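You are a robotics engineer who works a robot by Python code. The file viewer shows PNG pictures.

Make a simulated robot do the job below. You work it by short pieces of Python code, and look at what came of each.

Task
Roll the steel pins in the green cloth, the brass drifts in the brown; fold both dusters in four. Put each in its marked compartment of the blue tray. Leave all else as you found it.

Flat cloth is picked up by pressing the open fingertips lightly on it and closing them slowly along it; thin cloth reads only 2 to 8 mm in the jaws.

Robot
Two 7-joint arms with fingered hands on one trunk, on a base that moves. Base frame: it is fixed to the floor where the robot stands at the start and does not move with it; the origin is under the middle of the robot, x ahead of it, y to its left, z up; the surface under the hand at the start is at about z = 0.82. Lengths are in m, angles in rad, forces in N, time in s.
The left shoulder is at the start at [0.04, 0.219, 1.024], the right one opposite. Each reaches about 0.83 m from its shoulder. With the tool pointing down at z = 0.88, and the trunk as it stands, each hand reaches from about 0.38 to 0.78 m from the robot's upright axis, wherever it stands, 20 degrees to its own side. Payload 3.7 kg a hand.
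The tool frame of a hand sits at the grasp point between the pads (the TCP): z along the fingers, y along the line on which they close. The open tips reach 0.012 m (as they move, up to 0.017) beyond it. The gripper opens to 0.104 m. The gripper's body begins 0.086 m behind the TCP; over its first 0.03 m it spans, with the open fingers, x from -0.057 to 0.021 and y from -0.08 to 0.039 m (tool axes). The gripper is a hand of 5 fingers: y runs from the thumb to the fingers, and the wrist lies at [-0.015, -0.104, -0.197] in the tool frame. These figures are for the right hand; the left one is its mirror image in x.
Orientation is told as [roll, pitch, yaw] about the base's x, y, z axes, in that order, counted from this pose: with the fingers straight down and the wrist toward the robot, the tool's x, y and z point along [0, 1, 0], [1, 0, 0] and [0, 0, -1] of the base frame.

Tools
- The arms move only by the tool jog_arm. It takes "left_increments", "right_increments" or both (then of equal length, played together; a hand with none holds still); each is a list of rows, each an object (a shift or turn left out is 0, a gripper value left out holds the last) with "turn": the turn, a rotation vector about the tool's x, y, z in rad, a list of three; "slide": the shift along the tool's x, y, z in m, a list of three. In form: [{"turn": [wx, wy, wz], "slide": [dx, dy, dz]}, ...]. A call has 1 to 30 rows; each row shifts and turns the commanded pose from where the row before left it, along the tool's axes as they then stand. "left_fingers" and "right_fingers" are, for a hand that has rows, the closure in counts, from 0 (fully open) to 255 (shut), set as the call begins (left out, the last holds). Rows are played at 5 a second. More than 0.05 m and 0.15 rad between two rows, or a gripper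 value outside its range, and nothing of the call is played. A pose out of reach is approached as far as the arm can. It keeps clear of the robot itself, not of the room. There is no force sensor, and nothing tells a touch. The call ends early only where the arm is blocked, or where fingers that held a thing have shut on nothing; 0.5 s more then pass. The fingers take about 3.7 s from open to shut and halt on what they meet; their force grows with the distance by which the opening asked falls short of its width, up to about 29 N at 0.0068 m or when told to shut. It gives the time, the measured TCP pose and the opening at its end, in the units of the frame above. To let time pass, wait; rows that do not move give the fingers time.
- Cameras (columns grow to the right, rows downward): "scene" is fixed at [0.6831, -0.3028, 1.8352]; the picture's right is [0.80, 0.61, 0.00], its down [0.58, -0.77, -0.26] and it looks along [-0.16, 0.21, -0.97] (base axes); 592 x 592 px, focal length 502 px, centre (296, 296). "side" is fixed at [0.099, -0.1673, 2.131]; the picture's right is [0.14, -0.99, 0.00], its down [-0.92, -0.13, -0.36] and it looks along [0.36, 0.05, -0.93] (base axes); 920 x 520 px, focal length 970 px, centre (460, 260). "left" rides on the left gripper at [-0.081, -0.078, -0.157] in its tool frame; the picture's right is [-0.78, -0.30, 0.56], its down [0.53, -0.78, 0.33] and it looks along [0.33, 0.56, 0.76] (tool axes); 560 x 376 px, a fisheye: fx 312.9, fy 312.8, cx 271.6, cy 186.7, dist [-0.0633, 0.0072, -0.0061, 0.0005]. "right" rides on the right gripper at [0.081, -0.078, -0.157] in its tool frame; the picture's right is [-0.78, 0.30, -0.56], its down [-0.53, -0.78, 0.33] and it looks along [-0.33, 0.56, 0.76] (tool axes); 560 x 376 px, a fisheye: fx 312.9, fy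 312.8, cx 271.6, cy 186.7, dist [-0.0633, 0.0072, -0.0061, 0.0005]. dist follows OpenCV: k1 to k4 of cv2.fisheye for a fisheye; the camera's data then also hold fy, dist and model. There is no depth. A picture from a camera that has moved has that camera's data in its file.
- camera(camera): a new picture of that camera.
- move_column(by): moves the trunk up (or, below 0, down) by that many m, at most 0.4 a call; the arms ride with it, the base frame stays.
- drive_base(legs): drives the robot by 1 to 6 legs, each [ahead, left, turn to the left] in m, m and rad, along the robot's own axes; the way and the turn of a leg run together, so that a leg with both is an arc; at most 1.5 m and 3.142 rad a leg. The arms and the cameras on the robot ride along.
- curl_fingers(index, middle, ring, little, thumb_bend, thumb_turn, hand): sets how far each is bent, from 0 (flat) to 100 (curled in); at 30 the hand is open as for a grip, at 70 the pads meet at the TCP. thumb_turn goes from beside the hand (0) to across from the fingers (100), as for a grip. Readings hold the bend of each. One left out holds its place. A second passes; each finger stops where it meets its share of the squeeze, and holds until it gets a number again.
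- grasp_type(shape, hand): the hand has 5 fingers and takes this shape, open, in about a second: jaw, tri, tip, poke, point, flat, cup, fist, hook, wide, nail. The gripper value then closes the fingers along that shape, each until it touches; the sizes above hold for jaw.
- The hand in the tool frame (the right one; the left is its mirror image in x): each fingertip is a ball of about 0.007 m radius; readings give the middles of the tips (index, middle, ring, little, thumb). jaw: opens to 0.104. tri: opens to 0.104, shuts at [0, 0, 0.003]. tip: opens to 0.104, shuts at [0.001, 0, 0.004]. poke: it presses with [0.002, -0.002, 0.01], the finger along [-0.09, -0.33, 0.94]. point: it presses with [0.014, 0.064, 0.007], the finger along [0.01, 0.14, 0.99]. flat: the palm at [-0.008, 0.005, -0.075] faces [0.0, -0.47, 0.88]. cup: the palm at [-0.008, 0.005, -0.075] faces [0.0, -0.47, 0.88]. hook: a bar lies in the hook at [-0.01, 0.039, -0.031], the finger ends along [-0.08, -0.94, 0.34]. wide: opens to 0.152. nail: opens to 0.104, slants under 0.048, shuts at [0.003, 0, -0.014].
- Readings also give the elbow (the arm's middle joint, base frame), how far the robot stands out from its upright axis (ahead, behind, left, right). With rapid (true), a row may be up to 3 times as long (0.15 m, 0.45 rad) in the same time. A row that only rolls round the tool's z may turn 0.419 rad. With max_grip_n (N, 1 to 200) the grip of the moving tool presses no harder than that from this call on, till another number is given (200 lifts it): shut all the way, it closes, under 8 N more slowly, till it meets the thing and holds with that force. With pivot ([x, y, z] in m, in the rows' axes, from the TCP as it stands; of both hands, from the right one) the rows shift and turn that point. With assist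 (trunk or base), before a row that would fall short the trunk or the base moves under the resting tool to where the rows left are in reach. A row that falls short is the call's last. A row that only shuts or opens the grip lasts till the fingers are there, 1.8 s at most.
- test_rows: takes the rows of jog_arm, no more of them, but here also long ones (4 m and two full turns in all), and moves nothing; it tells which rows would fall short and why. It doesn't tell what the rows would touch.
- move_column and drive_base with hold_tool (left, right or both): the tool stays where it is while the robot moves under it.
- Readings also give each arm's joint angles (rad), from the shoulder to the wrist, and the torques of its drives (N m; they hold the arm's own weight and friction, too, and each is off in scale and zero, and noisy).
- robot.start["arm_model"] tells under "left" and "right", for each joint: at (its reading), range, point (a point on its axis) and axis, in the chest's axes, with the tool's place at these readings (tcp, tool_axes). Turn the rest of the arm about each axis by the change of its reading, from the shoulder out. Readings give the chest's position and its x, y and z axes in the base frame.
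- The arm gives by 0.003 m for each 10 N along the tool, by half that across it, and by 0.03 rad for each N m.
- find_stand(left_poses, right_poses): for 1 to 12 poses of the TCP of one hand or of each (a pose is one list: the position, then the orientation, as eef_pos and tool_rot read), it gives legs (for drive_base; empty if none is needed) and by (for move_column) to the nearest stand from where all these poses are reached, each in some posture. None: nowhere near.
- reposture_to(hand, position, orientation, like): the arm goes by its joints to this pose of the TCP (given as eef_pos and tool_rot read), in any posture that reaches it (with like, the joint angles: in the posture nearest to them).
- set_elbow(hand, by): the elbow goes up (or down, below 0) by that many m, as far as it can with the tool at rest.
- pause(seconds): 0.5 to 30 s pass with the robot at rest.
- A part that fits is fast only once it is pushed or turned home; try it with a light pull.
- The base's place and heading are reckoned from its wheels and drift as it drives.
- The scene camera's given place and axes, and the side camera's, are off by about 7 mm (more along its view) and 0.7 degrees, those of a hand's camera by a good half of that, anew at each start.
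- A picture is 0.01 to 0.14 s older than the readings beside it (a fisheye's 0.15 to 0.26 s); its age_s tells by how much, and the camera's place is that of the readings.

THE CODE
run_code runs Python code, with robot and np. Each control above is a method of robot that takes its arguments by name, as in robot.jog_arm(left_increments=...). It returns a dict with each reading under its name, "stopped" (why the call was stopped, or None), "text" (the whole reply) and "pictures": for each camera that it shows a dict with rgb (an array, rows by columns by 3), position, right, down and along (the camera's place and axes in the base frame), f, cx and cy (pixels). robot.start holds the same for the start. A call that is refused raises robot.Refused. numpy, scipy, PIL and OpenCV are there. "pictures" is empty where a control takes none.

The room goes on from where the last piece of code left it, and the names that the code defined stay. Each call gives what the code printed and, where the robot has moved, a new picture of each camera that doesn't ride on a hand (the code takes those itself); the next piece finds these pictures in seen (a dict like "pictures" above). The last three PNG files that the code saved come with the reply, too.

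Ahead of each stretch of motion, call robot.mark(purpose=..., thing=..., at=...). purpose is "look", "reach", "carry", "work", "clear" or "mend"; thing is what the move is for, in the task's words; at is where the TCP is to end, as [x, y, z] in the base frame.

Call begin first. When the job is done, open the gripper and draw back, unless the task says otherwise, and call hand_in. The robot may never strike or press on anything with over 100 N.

Request:
begin()

```text
The code runs in /workdir/runs/start0.
t: 0.0
left_eef_pos: [0.5875, 0.0769, 0.9751]
left_tool_rot: [-0.007, 0.0, -0.002]
left_finger_gap: 0.1037
left_shape: jaw
left_bend: [30.0, 30.0, 30.0, 30.0, 30.0, 97.0]
left_fingertips: [[-0.0055, 0.0587, 0.0033], [0.0113, 0.059, 0.0039], [0.0275, 0.0602, 0.0006], [0.043, 0.0569, -0.0193], [-0.0004, -0.0599, 0.0023]]
left_joint angles: [1.574, 0.358, -1.072, 1.456, 0.948, -1.698, 0.906]
left_joint torques: [23.12, -1.34, 6.51, 3.51, -0.79, 0.77, -0.1]
left_elbow: [0.3431, 0.3139, 1.0349]
right_eef_pos: [0.3995, -0.3262, 0.9568]
right_tool_rot: [0.002, -0.007, -0.002]
right_finger_gap: 0.1037
right_shape: jaw
right_bend: [30.0, 30.0, 30.0, 30.0, 30.0, 97.0]
right_fingertips: [[0.0066, 0.058, 0.0028], [-0.0115, 0.0583, 0.0044], [-0.0278, 0.059, 0.0001], [-0.0437, 0.0574, -0.0191], [-0.0003, -0.059, 0.0021]]
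right_joint angles: [0.969, 1.25, -0.34, 2.218, -1.822, 1.745, -2.41]
right_joint torques: [8.65, 6.14, 5.79, -0.91, -0.51, -0.61, 0.01]
right_elbow: [0.1379, -0.518, 0.9792]
trunk travel left (down, up): [-0.261, 0.21]
robot x, y, heading: [-0.0006, 0.0027, -0.0]
stands out: [0.66, 0.42, 0.39, 0.6]
chest position: [0.0016, -0.0012, 1.0234]
chest axes: [[1.0, 0.0, -0.0015], [0.0, 1.0, 0.0013], [0.0015, -0.0013, 1.0]]
at 0 s; pictures: scene, side
```

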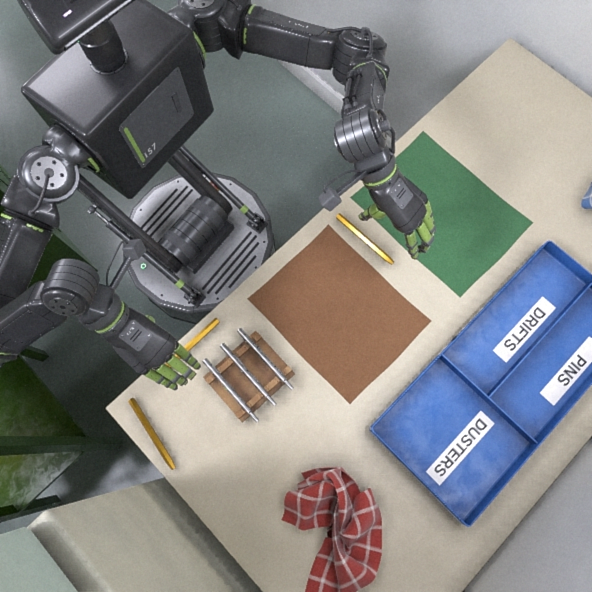

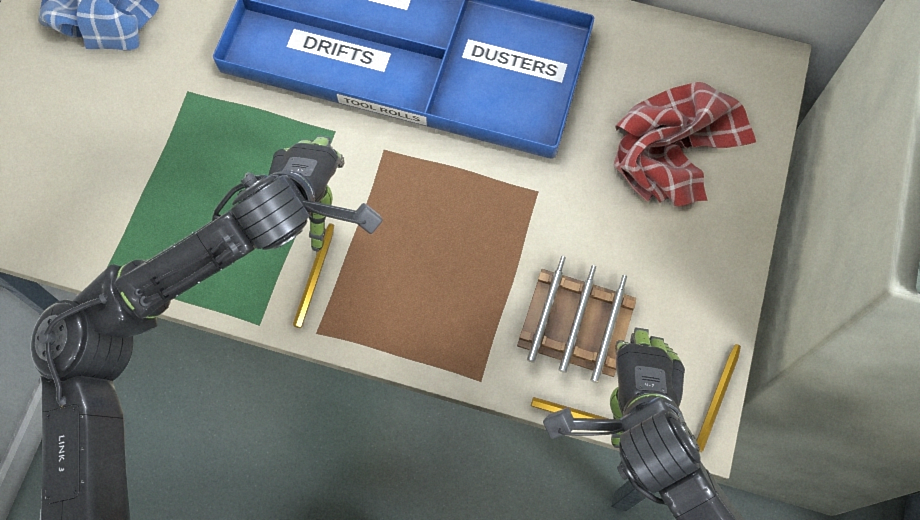

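```python
import numpy as np, cv2, json, os
from PIL import Image
print(os.getcwd())
print(robot.start.keys())
for k,v in robot.start.items():
    if k not in('pictures','text'): print(k, v)
P={}
for c in ['scene','side','left','right']:
    r=robot.camera(camera=c)
    p=r['pictures'][c]; P[c]=p
    print(c,{k:v for k,v in p.items() if k!='rgb'})
def save(img,name,s=1.0):
    if s!=1: img=cv2.resize(img,None,fx=s,fy=s,interpolation=cv2.INTER_CUBIC)
    Image.fromarray(img).save(name)
save(P['scene']['rgb'],'a.png',2.2)
save(P['side']['rgb'],'b.png',2)
save(np.vstack([P['left']['rgb'],P['right']['rgb']]),'c.png',1.6)
```

```text
/workdir/runs/start0
dict_keys(['stopped', 'text', 't', 'left_eef_pos', 'left_tool_rot', 'left_finger_gap', 'left_shape', 'left_bend', 'left_fingertips', 'left_joint angles', 'left_joint torques', 'left_elbow', 'right_eef_pos', 'right_tool_rot', 'right_finger_gap', 'right_shape', 'right_bend', 'right_fingertips', 'right_joint angles', 'right_joint torques', 'right_elbow', 'trunk travel left (down, up)', 'robot x, y, heading', 'stands out', 'chest position', 'chest axes', 'pictures', 'arm_model'])
stopped None
t 0.0
left_eef_pos [0.5875, 0.0769, 0.9751]
left_tool_rot [-0.007, 0.0, -0.002]
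left_finger_gap 0.1037
left_shape jaw
left_bend [30.0, 30.0, 30.0, 30.0, 30.0, 97.0]
left_fingertips [[-0.0055, 0.0587, 0.0033], [0.0113, 0.059, 0.0039], [0.0275, 0.0602, 0.0006], [0.043, 0.0569, -0.0193], [-0.0004, -0.0599, 0.0023]]
left_joint angles [1.574, 0.358, -1.072, 1.456, 0.948, -1.698, 0.906]
left_joint torques [23.12, -1.34, 6.51, 3.51, -0.79, 0.77, -0.1]
left_elbow [0.3431, 0.3139, 1.0349]
right_eef_pos [0.3995, -0.3262, 0.9568]
right_tool_rot [0.002, -0.007, -0.002]
right_finger_gap 0.1037
right_shape jaw
right_bend [30.0, 30.0, 30.0, 30.0, 30.0, 97.0]
right_fingertips [[0.0066, 0.058, 0.0028], [-0.0115, 0.0583, 0.0044], [-0.0278, 0.059, 0.0001], [-0.0437, 0.0574, -0.0191], [-0.0003, -0.059, 0.0021]]
right_joint angles [0.969, 1.25, -0.34, 2.218, -1.822, 1.745, -2.41]
right_joint torques [8.65, 6.14, 5.79, -0.91, -0.51, -0.61, 0.01]
right_elbow [0.1379, -0.518, 0.9792]
trunk travel left (down, up) [-0.261, 0.21]
robot x, y, heading [-0.0006, 0.0027, -0.0]
stands out [0.66, 0.42, 0.39, 0.6]
chest position [0.0016, -0.0012, 1.0234]
chest axes [[1.0, 0.0, -0.0015], [0.0, 1.0, 0.0013], [0.0015, -0.0013, 1.0]]
arm_model {'left': {'at': [1.57429, 0.35709, -1.07093, 1.4563, 0.94824, -1.6989, 0.90548], 'range': [[-1.15192, 2.96706], [-0.40143, 2.56563], [-2.56563, 2.56563], [0.03491, 2.51327], [-2.86234, 2.86234], [-2.00713, 2.00713], [-3.00197, 3.00197]], 'point': [[0.0385, 0.152, 0.0004], [0.0385, 0.2205, 0.0004], [0.1276, 0.2537, 0.0008], [0.3417, 0.3149, 0.0113], [0.398, 0.251, 0.0552], [0.4795, 0.0964, 0.1506], [0.5128, 0.096, 0.1068]], 'axis': [[0.0, -1.0, 0.0013], [-0.005, 0.0013, 1.0], [-0.9369, -0.3496, -0.0042], [0.1719, -0.4502, -0.8762], [-0.4094, 0.7764, -0.4792], [-0.6276, -0.6209, -0.4697], [-0.6045, 0.0084, 0.7966]], 'slides': [False, False, False, False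, False, False, False], 'tcp': [0.5846, 0.0794, -0.0461], 'tool_axes': [[0.0014, 1.0, -0.0095], [1.0, -0.0014, 0.0033], [0.0033, -0.0095, -0.9999]]}, 'right': {'at': [0.96918, 1.25018, -0.34104, 2.21814, -1.823, 1.74515, -2.40995], 'range': [[-1.15192, 2.96706], [-0.40143, 2.56563], [-2.56563, 2.56563], [0.03491, 2.51327], [-2.86234, 2.86234], [-2.00713, 2.00713], [-3.00197, 3.00197]], 'point': [[0.0385, -0.1493, 0.0008], [0.0385, -0.2178, 0.0009], [0.0632, -0.3081, -0.0159], [0.1368, -0.5168, -0.0432], [0.1952, -0.4691, 0.016], [0.2901, -0.3382, 0.1322], [0.3237, -0.3383, 0.0886]], 'axis': [[0.0, -1.0, 0.0013], [-0.5647, -0.0011, -0.8253], [0.2601, -0.9493, -0.1767], [-0.5493, -0.296, 0.7814], [0.4766, 0.6572, 0.584], [-0.5276, 0.7451, -0.408], [0.6099, -0.002, -0.7925]], 'slides': [False, False, False, False, False, False, False], 'tcp': [0.3966, -0.3236, -0.064], 'tool_axes': [[0.0025, 1.0, -0.0006], [0.9999, -0.0025, 0.0102], [0.0102, -0.0006, -0.9999]]}}
scene {'position': array([ 0.6831, -0.3028,  1.8352]), 'right': array([0.7961, 0.6052, 0.    ]), 'down': array([ 0.5843, -0.7686, -0.2604]), 'along': array([-0.1576,  0.2073, -0.9655]), 'f': 502.5, 'cx': 296.0, 'cy': 296.0, 'age_s': 0.094}
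side {'position': array([ 0.099 , -0.1673,  2.131 ]), 'right': array([ 0.1399, -0.9902,  0.    ]), 'down': array([-0.9241, -0.1306, -0.3592]), 'along': array([ 0.3557,  0.0503, -0.9333]), 'f': 970.3, 'cx': 460.0, 'cy': 260.0, 'age_s': 0.09}
left {'position': array([ 0.51  , -0.0036,  1.1325]), 'right': array([-0.2984, -0.7795, -0.5508]), 'down': array([-0.7769,  0.5336, -0.3342]), 'along': array([ 0.5545,  0.3282, -0.7649]), 'f': 312.9, 'cx': 271.6, 'cy': 186.7, 'fy': 312.8, 'dist': array([-0.0633,  0.0072, -0.0061,  0.0005]), 'model': 'fisheye', 'age_s': 0.186}
right {'position': array([ 0.3199, -0.2447,  1.1136]), 'right': array([ 0.2915, -0.7779,  0.5567]), 'down': array([-0.7767, -0.5322, -0.3369]), 'along': array([ 0.5583, -0.3342, -0.7593]), 'f': 312.9, 'cx': 271.6, 'cy': 186.7, 'fy': 312.8, 'dist': array([-0.0633,  0.0072, -0.0061,  0.0005]), 'model': 'fisheye', 'age_s': 0.187}
at 0 s; pictures: a.png, b.png, c.png
```

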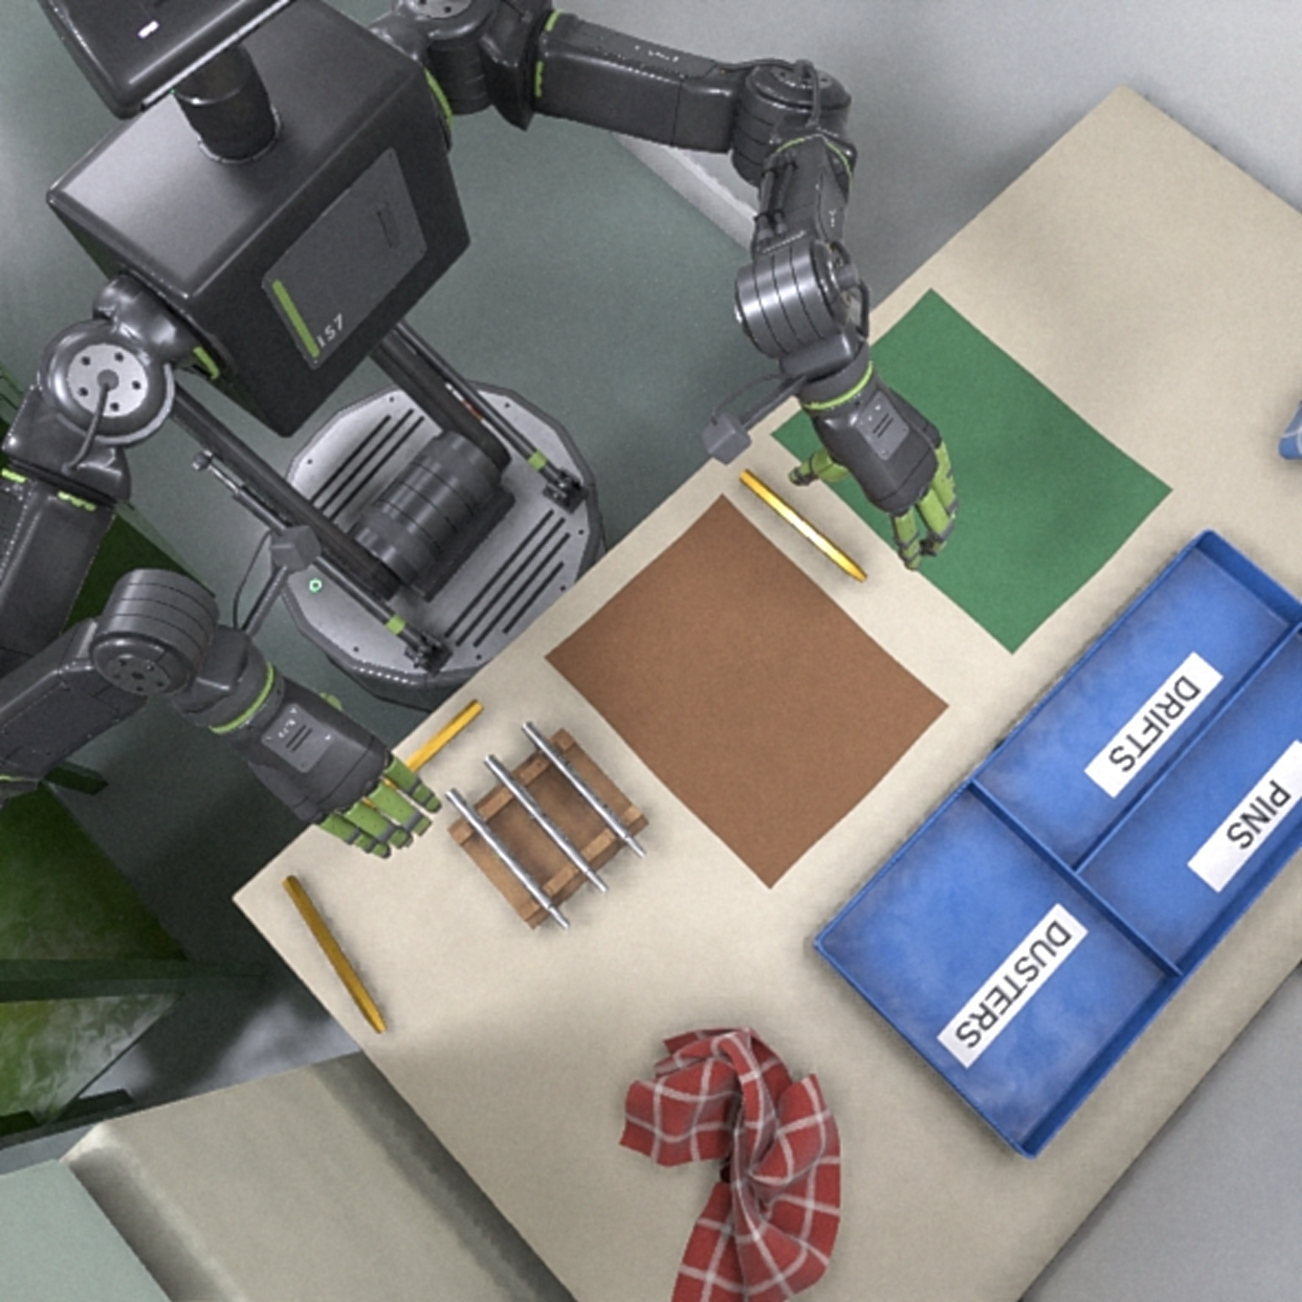

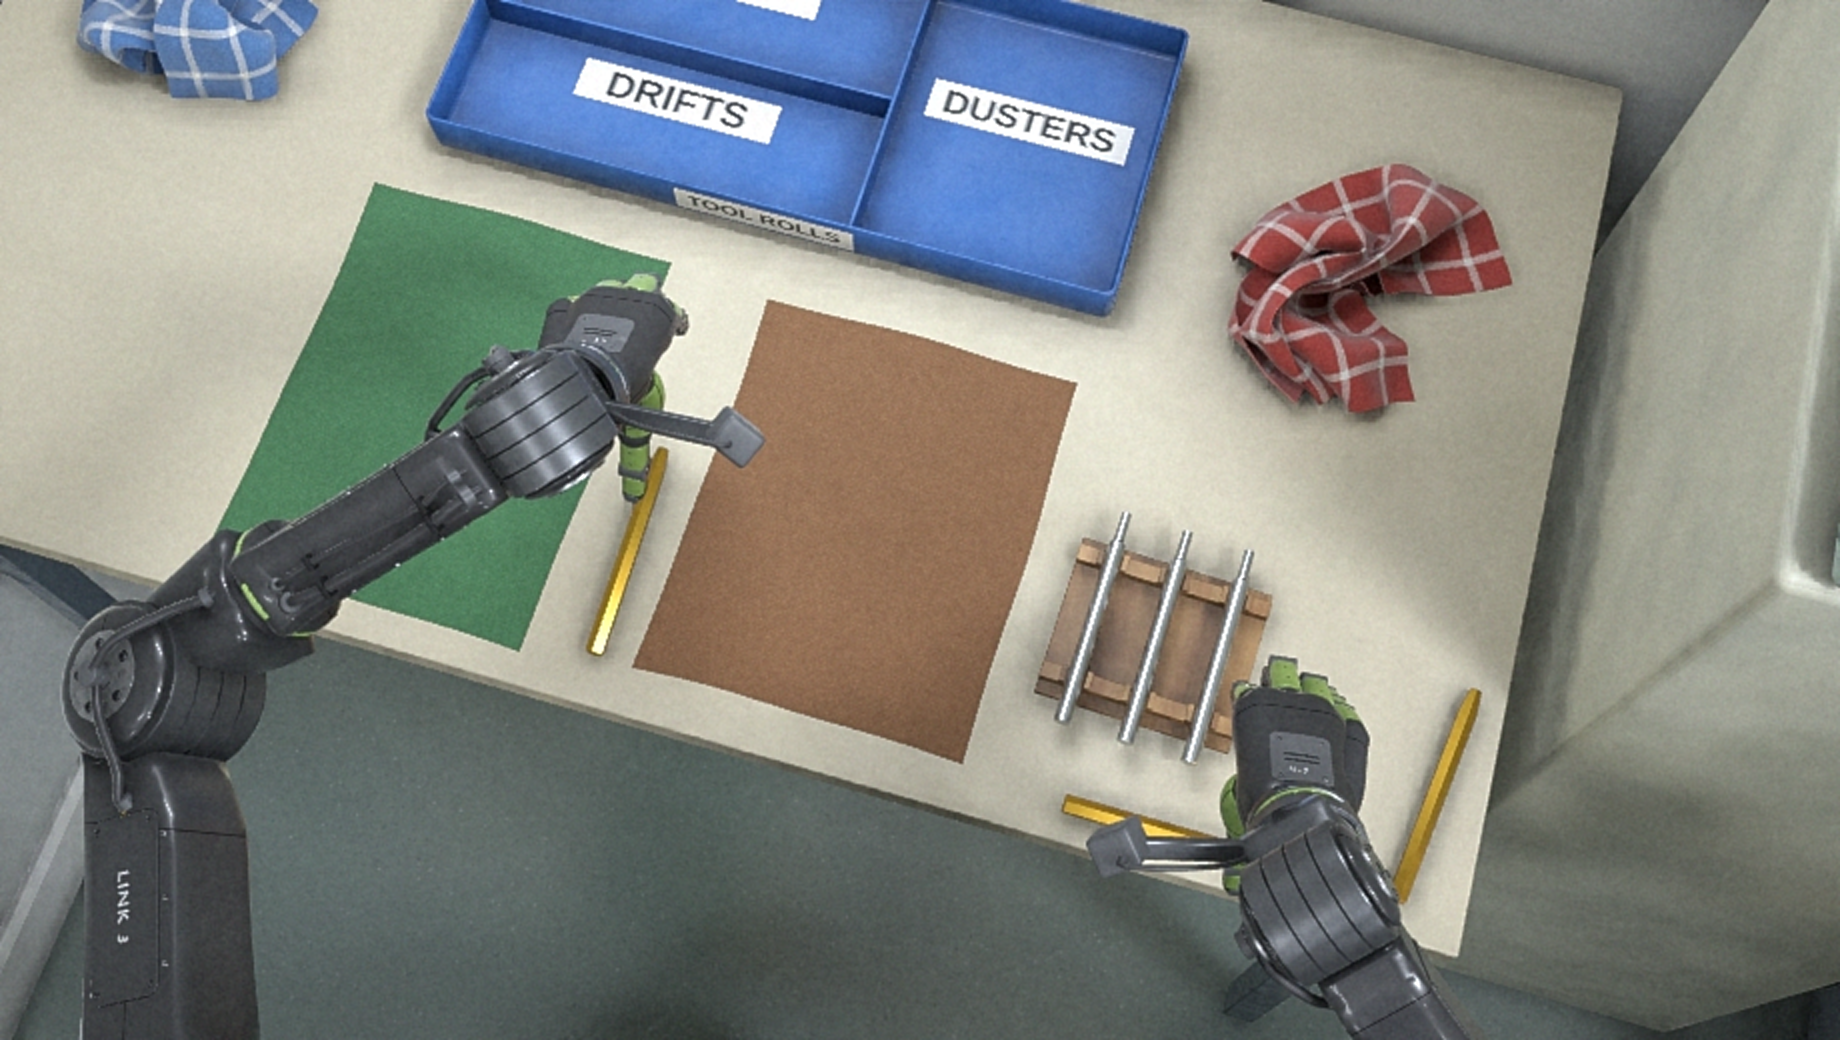

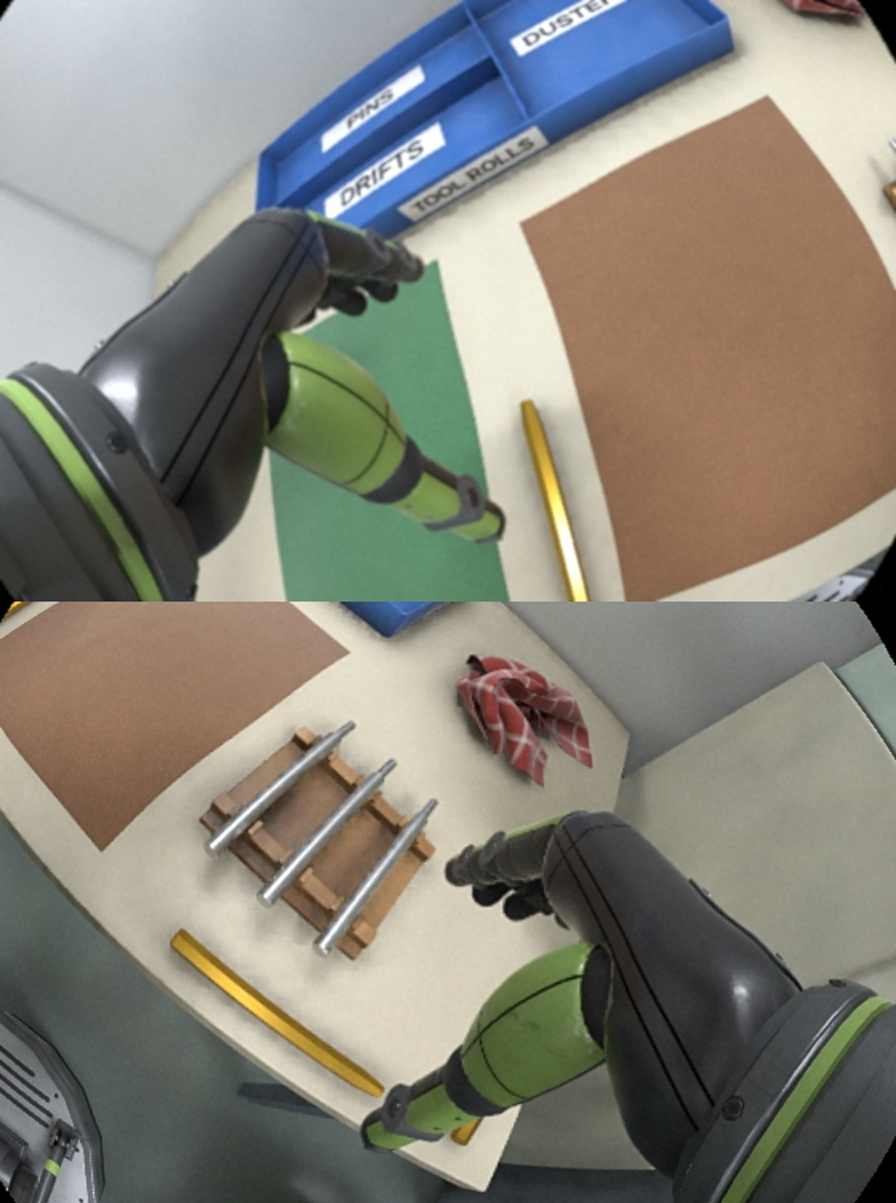

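```python
from scipy.spatial.transform import Rotation as Rot
from scipy.optimize import least_squares
def Rcam(p): return np.array([p['right'],p['down'],p['along']]).T
def ray(p,u,v):
    fy=p.get('fy',p['f'])
    x=(u-p['cx'])/p['f']; y=(v-p['cy'])/fy
    if p.get('model')=='fisheye':
        k=p['dist']; td=np.hypot(x,y); t=td
        for _ in range(20):
            t=td/(1+k[0]*t**2+k[1]*t**4+k[2]*t**6+k[3]*t**8)
        s=np.sin(t)/max(td,1e-9); d=np.array([x*s,y*s,np.cos(t)])
    else: d=np.array([x,y,1.]); d/=np.linalg.norm(d)
    return Rcam(p)@d
def proj(p,X):
    X=np.asarray(X,float); c=(X-p['position'])@Rcam(p)
    fy=p.get('fy',p['f'])
    if p.get('model')=='fisheye':
        k=p['dist']; r=np.hypot(c[...,0],c[...,1]); t=np.arctan2(r,c[...,2])
        td=t*(1+k[0]*t**2+k[1]*t**4+k[2]*t**6+k[3]*t**8); s=td/np.maximum(r,1e-9)
        return np.stack([p['cx']+p['f']*c[...,0]*s,p['cy']+fy*c[...,1]*s],-1)
    return np.stack([p['cx']+p['f']*c[...,0]/c[...,2],p['cy']+fy*c[...,1]/c[...,2]],-1)
def onz(p,u,v,z):
    d=ray(p,u,v); t=(z-p['position'][2])/d[2]; return p['position']+t*d
def tri(obs):
    A=np.zeros((3,3)); b=np.zeros(3)
    for p,(u,v) in obs:
        d=ray(p,u,v); M=np.eye(3)-np.outer(d,d); A+=M; b+=M@p['position']
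    X=np.linalg.solve(A,b)
    return X,[float(np.linalg.norm(proj(p,X)-np.array(uv))) for p,uv in obs]
np.set_printoptions(precision=4,suppress=True,linewidth=160)
def crop(p,u,v,h=16,s=10):
    img=p['rgb']; M=np.array([[s,0,-(u-h)*s],[0,s,-(v-h)*s]],float)
    o=cv2.warpAffine(img,M,(2*h*s,2*h*s),flags=cv2.INTER_CUBIC)
    cv2.drawMarker(o,(h*s,h*s),(255,0,255),cv2.MARKER_CROSS,14,1); return o
# rough picks (enlarged picture coords -> pixel index coords)
def sc(x,y): return ((x+.5)/2.2-.5,(y+.5)/2.2-.5)
def sd(x,y): return ((x+.5)/2-.5,(y+.5)/2-.5)
def lf(x,y): return ((x+.5)/1.6-.5,(y+.5)/1.6-.5)
def rt(x,y): return ((x+.5)/1.6-.5,(y+.5)/1.6-.5-376)
pts={
'brNL':{'scene':sc(722,493),'side':sd(633,666)},
'brNR':{'scene':sc(546,657),'side':sd(964,764),'right':rt(103,851)},
'brFR':{'scene':sc(770,888),'side':sd(1077,382),'left':lf(768,96),'right':rt(350,653)},
'brFL':{'scene':sc(948,706),'side':sd(768,299),'left':lf(521,222)},
'grFR':{'scene':sc(1013,654),'side':sd(671,263),'left':lf(437,260)},
'grFL':{'scene':sc(1172,489),'side':sd(375,182)},
'grNR':{'scene':sc(770,434),'side':sd(520,651)},
'tabNR':{'scene':sc(233,898),'side':sd(1460,957),'right':rt(486,1190)},
}
for k,o in pts.items():
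    X,e=tri([(P[c],uv) for c,uv in o.items()]); print(k,X,np.round(e,1),[ (c,onz(P[c],*uv,0.82)[:2]) for c,uv in o.items()])
tiles=[]
for k,o in pts.items():
    for c,uv in o.items():
        t=crop(P[c],*uv,h=10,s=10); cv2.putText(t,k+c,(3,14),0,0.5,(0,0,0),1); tiles.append(t)
while len(tiles)%6: tiles.append(np.zeros_like(tiles[0]))
save(np.vstack([np.hstack(tiles[i:i+6]) for i in range(0,len(tiles),6)]),'a.png')
```

```text
brNL [0.469  0.0947 0.7952] [0.7 1.1] [('scene', array([0.4742, 0.0868])), ('side', array([0.4617, 0.0883]))]
brNR [ 0.4327 -0.1474  0.7942] [1.1 3.1 2. ] [('scene', array([ 0.4405, -0.1497])), ('side', array([ 0.4245, -0.1516])), ('right', array([ 0.4238, -0.153 ]))]
brFR [ 0.7286 -0.1974  0.8143] [3.7 1.1 6.1 1.7] [('scene', array([ 0.7352, -0.1956])), ('side', array([ 0.7243, -0.1965])), ('left', array([ 0.7166, -0.197 ])), ('right', array([ 0.7251, -0.1967]))]
brFL [0.7722 0.0458 0.7953] [1.8 0.7 3.5] [('scene', array([0.7706, 0.0415])), ('side', array([0.7604, 0.0428])), ('left', array([0.7511, 0.0378]))]
grFR [0.7954 0.1297 0.7898] [1.8 1.3 1.5] [('scene', array([0.7921, 0.1213])), ('side', array([0.7804, 0.1213])), ('left', array([0.7689, 0.1158]))]
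grFL [0.8291 0.371  0.8007] [0.6 0.9] [('scene', array([0.8265, 0.3599])), ('side', array([0.8181, 0.3619]))]
grNR [0.4692 0.1778 0.7936] [0.8 1.2] [('scene', array([0.4748, 0.1674])), ('side', array([0.4614, 0.1694]))]
tabNR [ 0.3458 -0.5007  0.8059] [3.6 2.2 4.5] [('scene', array([ 0.3567, -0.4944])), ('side', array([ 0.3404, -0.4961])), ('right', array([ 0.342 , -0.4954]))]
at 0 s; pictures: a.png
```

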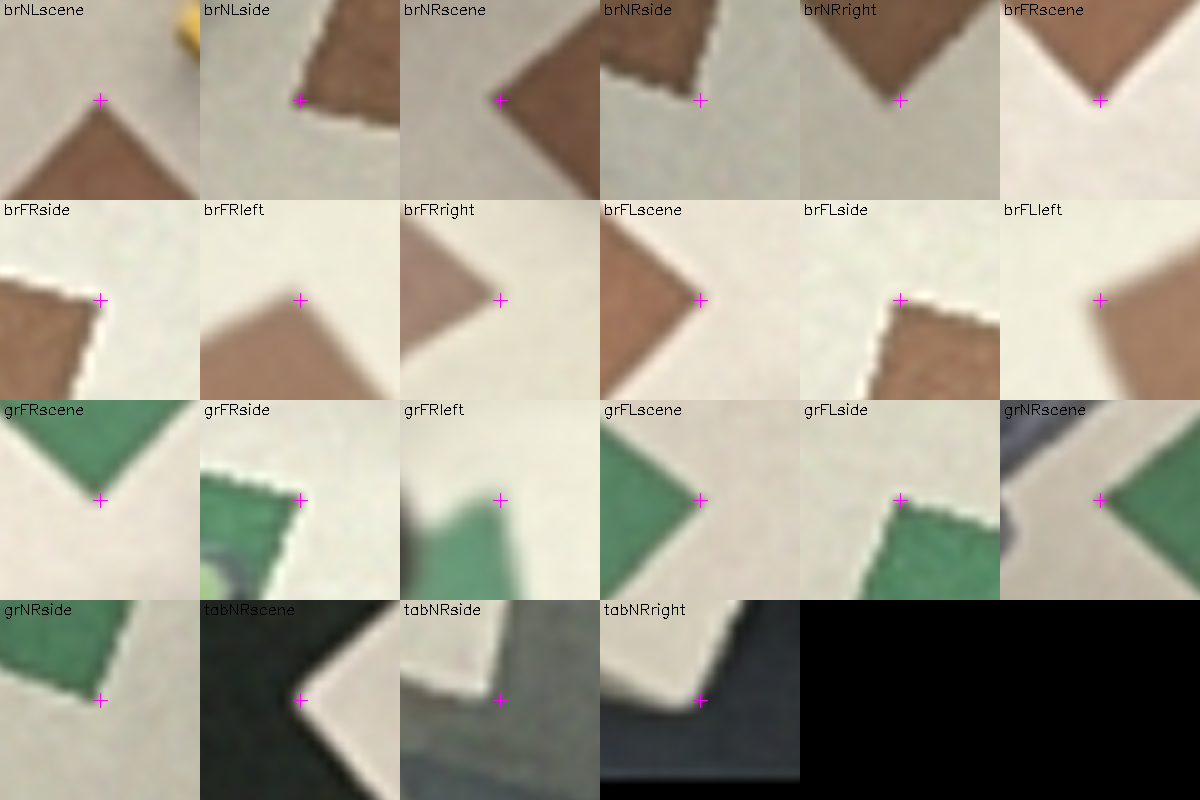

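```python
def ortho(p,x0,x1,y0,y1,z=0.82,res=0.001,grid=0.05):
    # up = +x, left = +y
    H=int(round((x1-x0)/res)); W=int(round((y1-y0)/res))
    xs=x1-(np.arange(H)+.0)*res; ys=y1-(np.arange(W)+.0)*res
    X=np.stack([np.repeat(xs[:,None],W,1),np.repeat(ys[None],H,0),np.full((H,W),z)],-1)
    uv=proj(p,X).astype(np.float32)
    o=cv2.remap(p['rgb'],uv[...,0],uv[...,1],cv2.INTER_CUBIC)
    if grid:
        o2=o.copy()
        for x in np.arange(np.ceil(x0/grid)*grid,x1,grid):
            r=int(round((x1-x)/res)); cv2.line(o2,(0,r),(W,r),(255,255,0),1); cv2.putText(o,'%.2f'%x,(2,r-2),0,0.45,(255,0,255),1);cv2.putText(o2,'%.2f'%x,(2,r-2),0,0.45,(255,0,255),1)
        for y in np.arange(np.ceil(y0/grid)*grid,y1,grid):
            c=int(round((y1-y)/res)); cv2.line(o2,(c,0),(c,H),(255,255,0),1); cv2.putText(o,'%.2f'%y,(c+2,12),0,0.45,(255,0,255),1);cv2.putText(o2,'%.2f'%y,(c+2,12),0,0.45,(255,0,255),1)
        o=cv2.addWeighted(o,0.7,o2,0.3,0)
    return o
save(ortho(P['scene'],0.25,1.25,-0.6,0.9,grid=0.1),'a.png')
save(ortho(P['side'],0.25,1.25,-0.6,0.9,grid=0.1),'b.png')
def toolR(rpy): return Rot.from_euler('xyz',rpy).as_matrix()@np.array([[0,1,0],[1,0,0],[0,0,-1.]]).T
S=robot.start
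ims=[]
for h in ['left','right']:
    R=toolR(S[h+'_tool_rot']); T=np.array(S[h+'_eef_pos'])
    tips=T+np.array(S[h+'_fingertips'])@R.T
    im=cv2.resize(P[h]['rgb'],None,fx=2.5,fy=2.5,interpolation=cv2.INTER_CUBIC)
    for t in tips:
        uv=(proj(P[h],t)+.5)*2.5-.5; d=np.linalg.norm(t-P[h]['position'])
        cv2.circle(im,tuple(int(round(a)) for a in uv),int(0.007/d*313*2.5),(255,0,255),1)
    ims.append(im)
save(np.vstack(ims),'c.png')
```

```text
at 0 s; pictures: a.png, b.png, c.png
```

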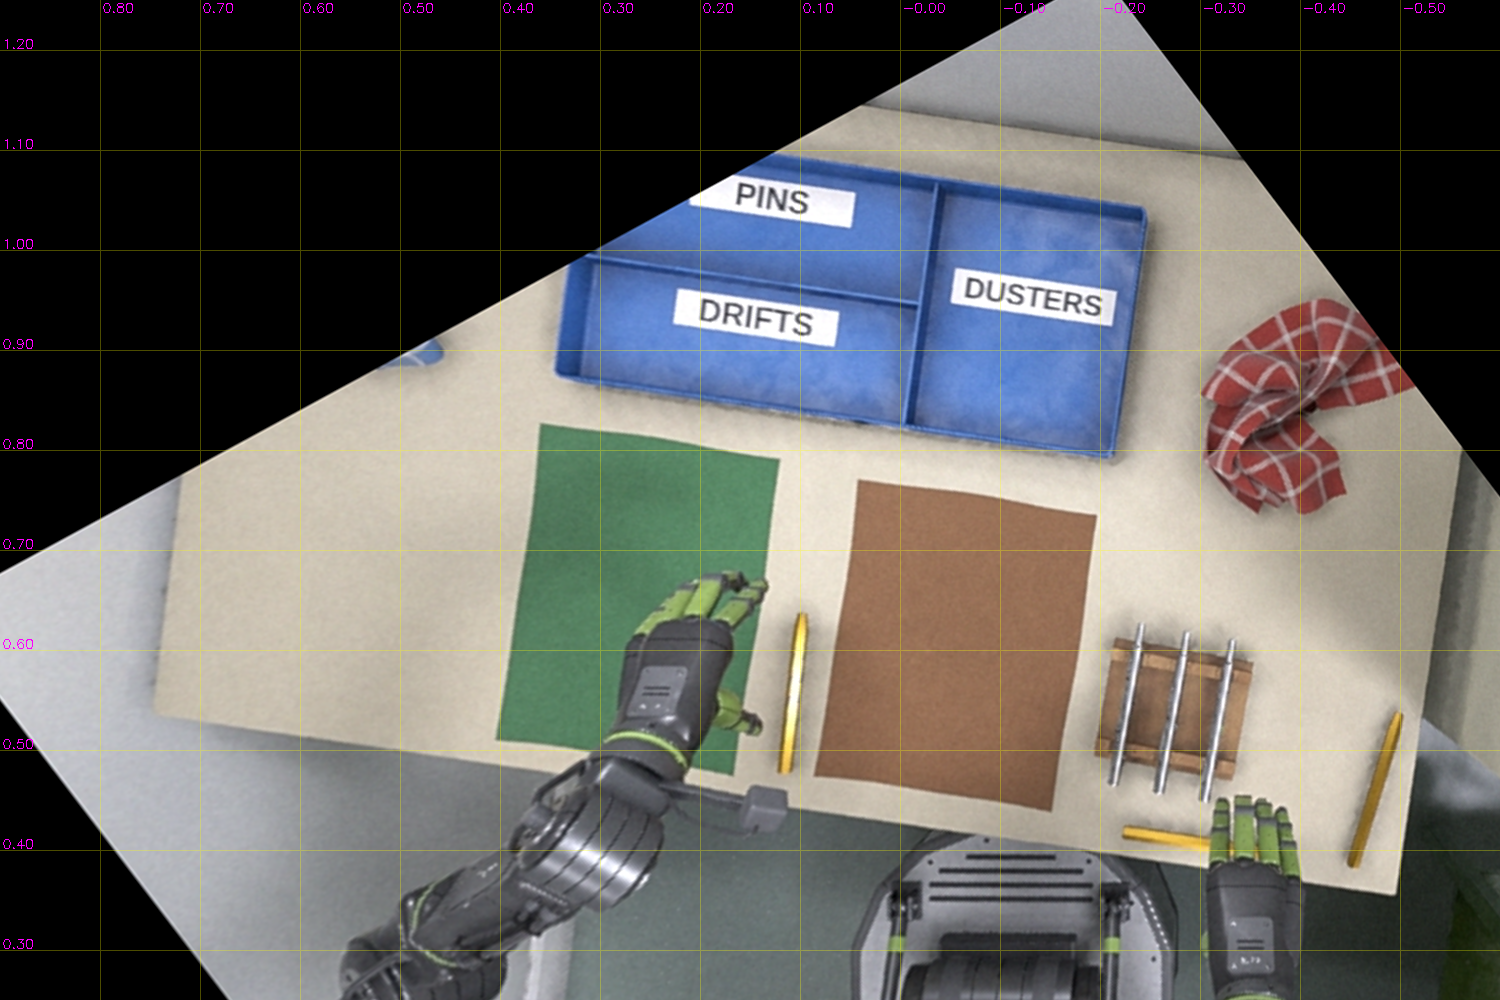

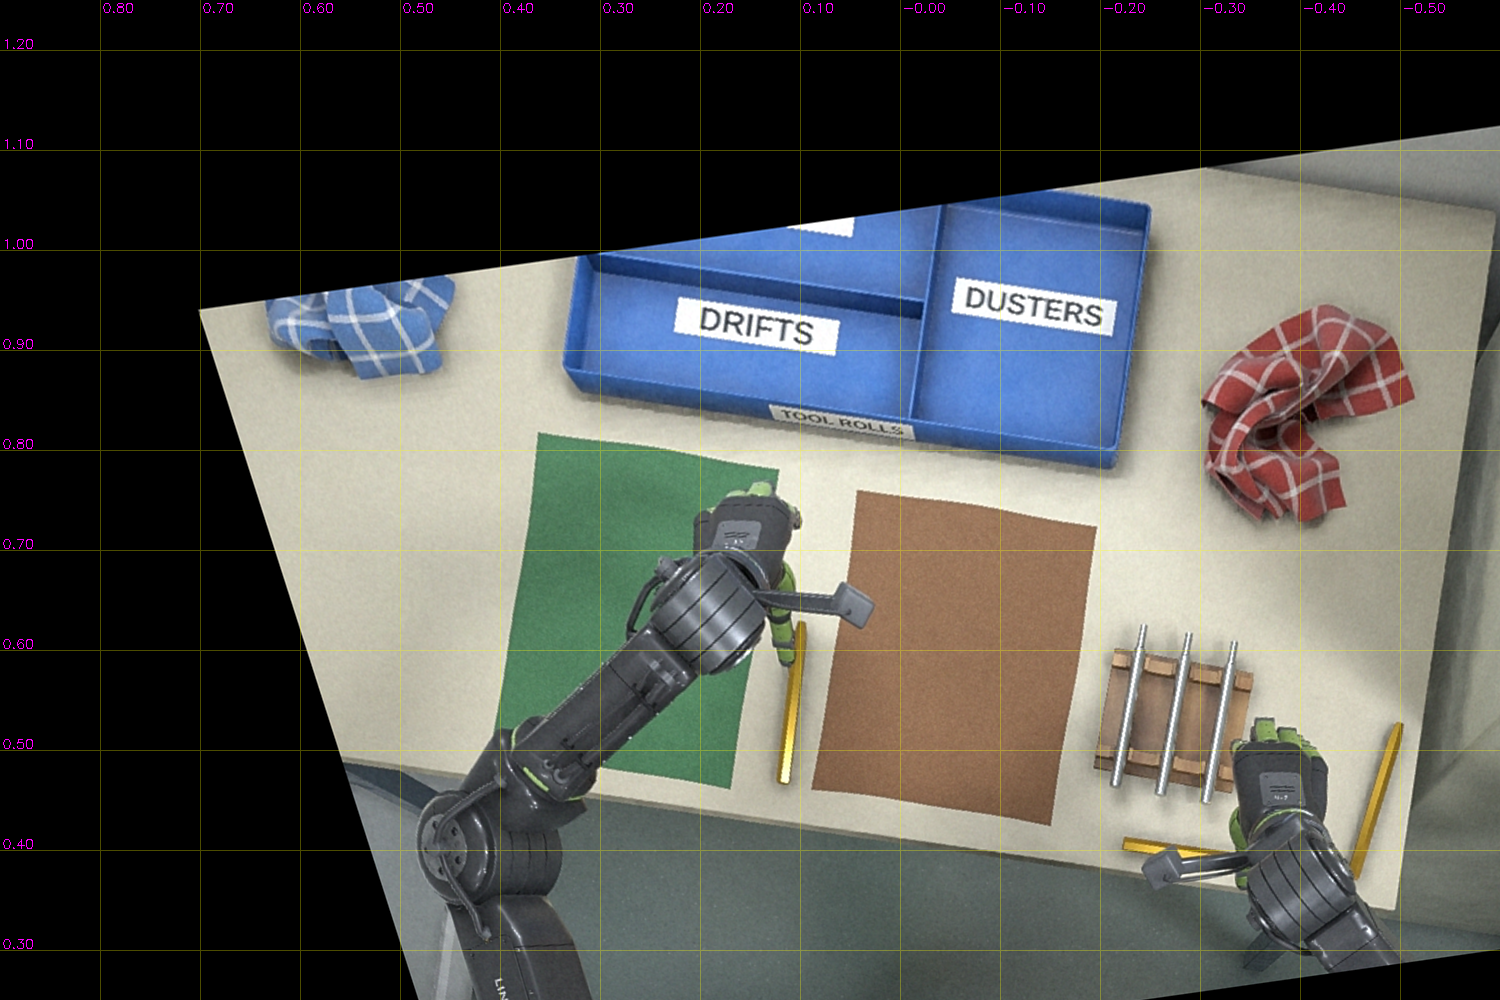

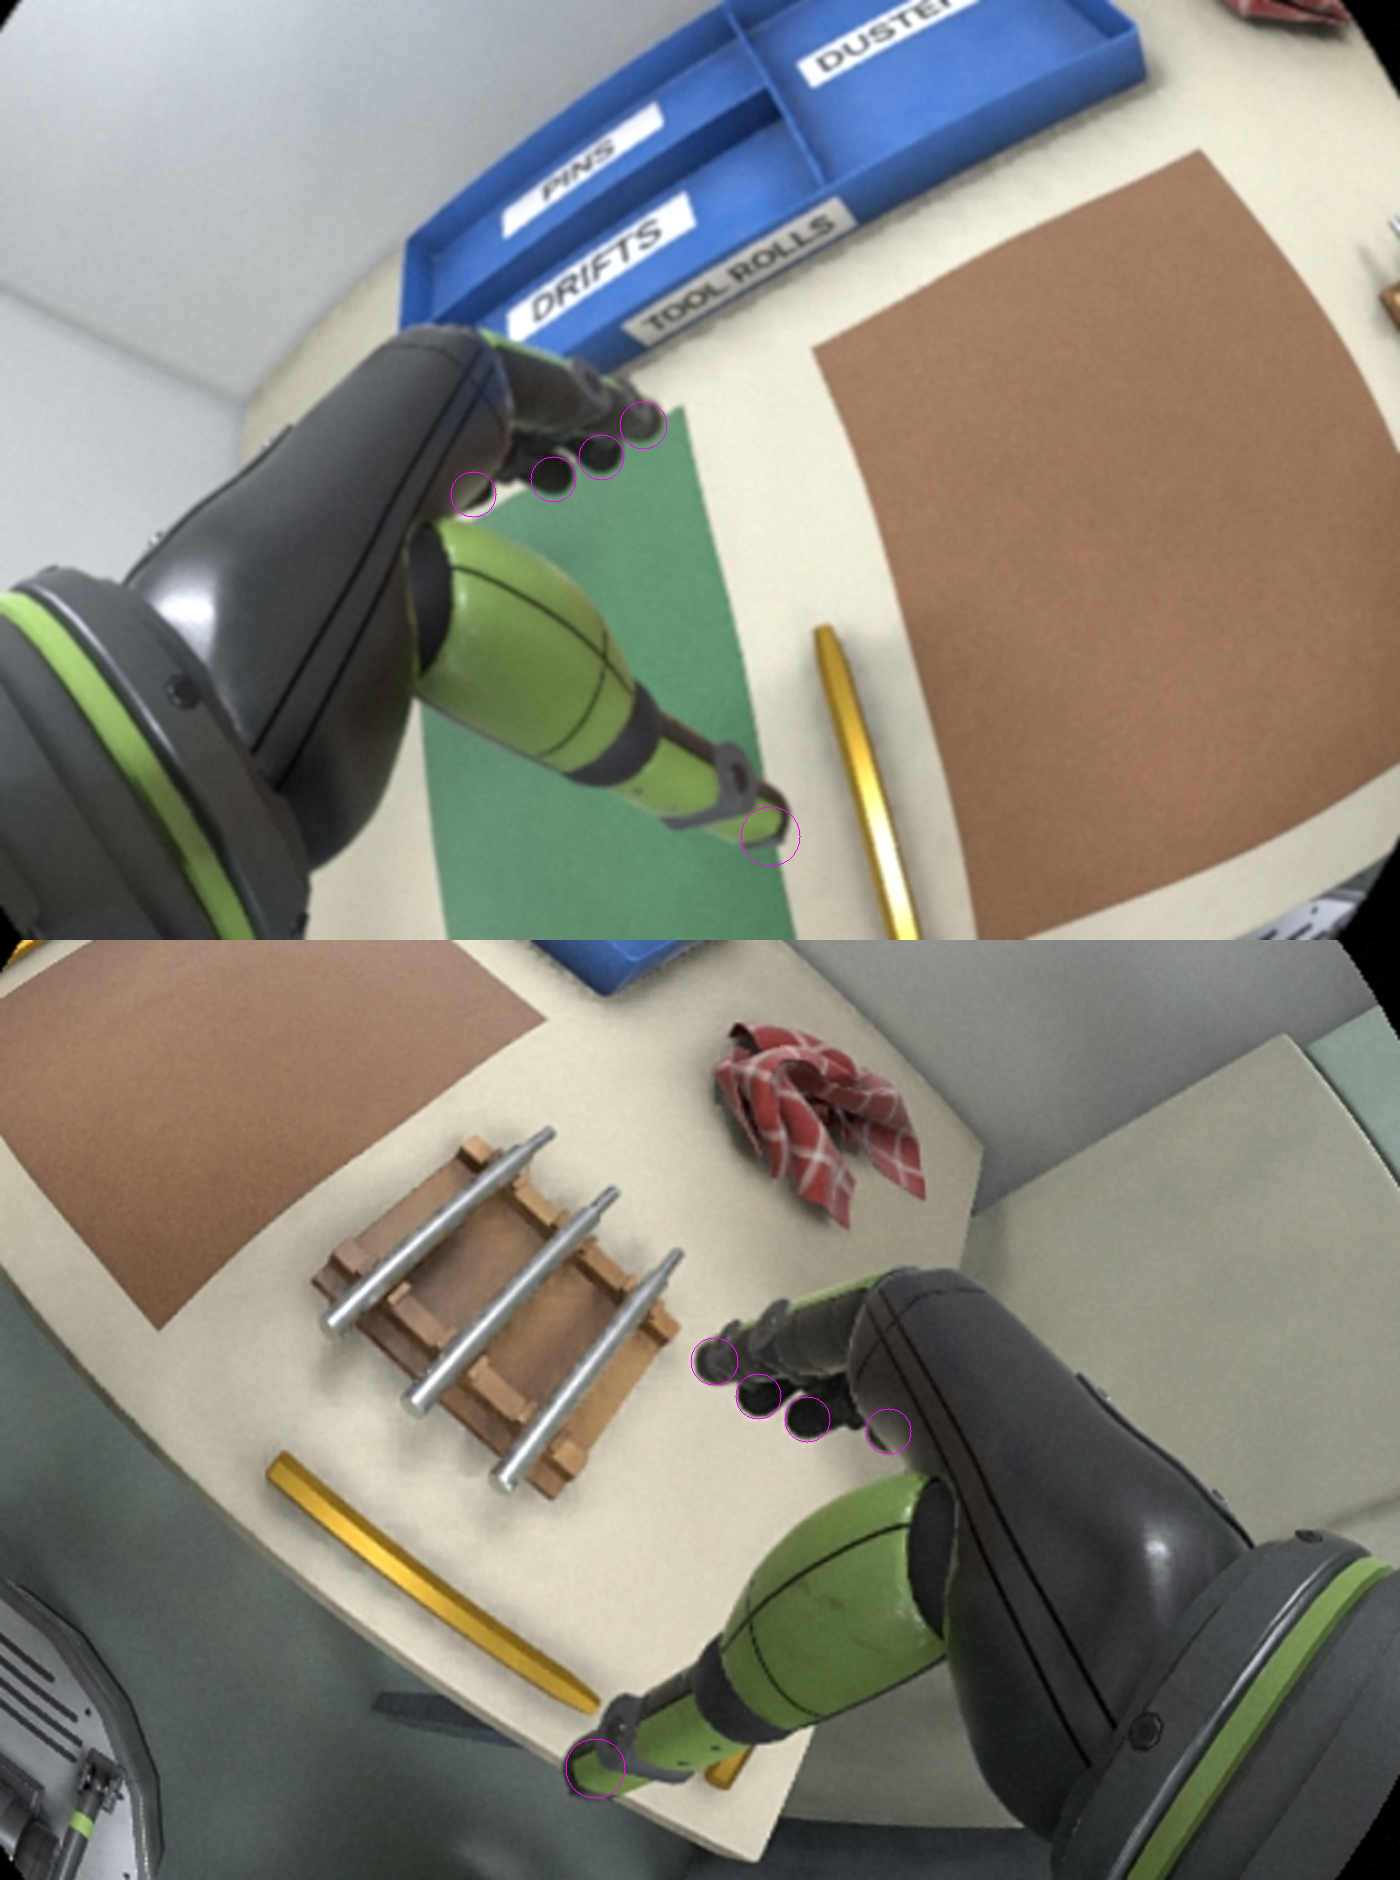

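```python
import time
def big(p,u0,u1,v0,v1,s,step=10):
    M=np.array([[s,0,-u0*s],[0,s,-v0*s]],float)
    o=cv2.warpAffine(p['rgb'],M,(int((u1-u0)*s),int((v1-v0)*s)),flags=cv2.INTER_CUBIC)
    if step:
        for u in range(int(np.ceil(u0/step)*step),int(u1),step):
            x=int((u-u0)*s); cv2.line(o,(x,0),(x,6),(255,0,255),1); cv2.putText(o,str(u),(x-10,18),0,0.38,(255,0,255),1)
        for v in range(int(np.ceil(v0/step)*step),int(v1),step):
            y=int((v-v0)*s); cv2.line(o,(0,y),(6,y),(255,0,255),1); cv2.putText(o,str(v),(8,y+4),0,0.38,(255,0,255),1)
    return o
def avgpic(c,n=6):
    ps=[robot.camera(camera=c)['pictures'][c] for _ in range(n)]
    p=dict(ps[0]); p['rgb']=np.mean([q['rgb'].astype(float) for q in ps],0).round().astype(np.uint8); return p
t0=time.time()
P0={c:avgpic(c,4) for c in ['scene','side','left','right']}
print(time.time()-t0)
print(np.abs(P0['side']['rgb'].astype(int)-P['side']['rgb']).mean())
save(big(P0['scene'],100,310,300,480,6),'a.png')
save(big(P0['side'],500,760,240,490,5),'b.png')
save(big(P0['right'],90,340,20,350,4),'c.png')
```

```text
10.508061408996582
2.2323885172798215
at 0 s; pictures: a.png, b.png, c.png
```

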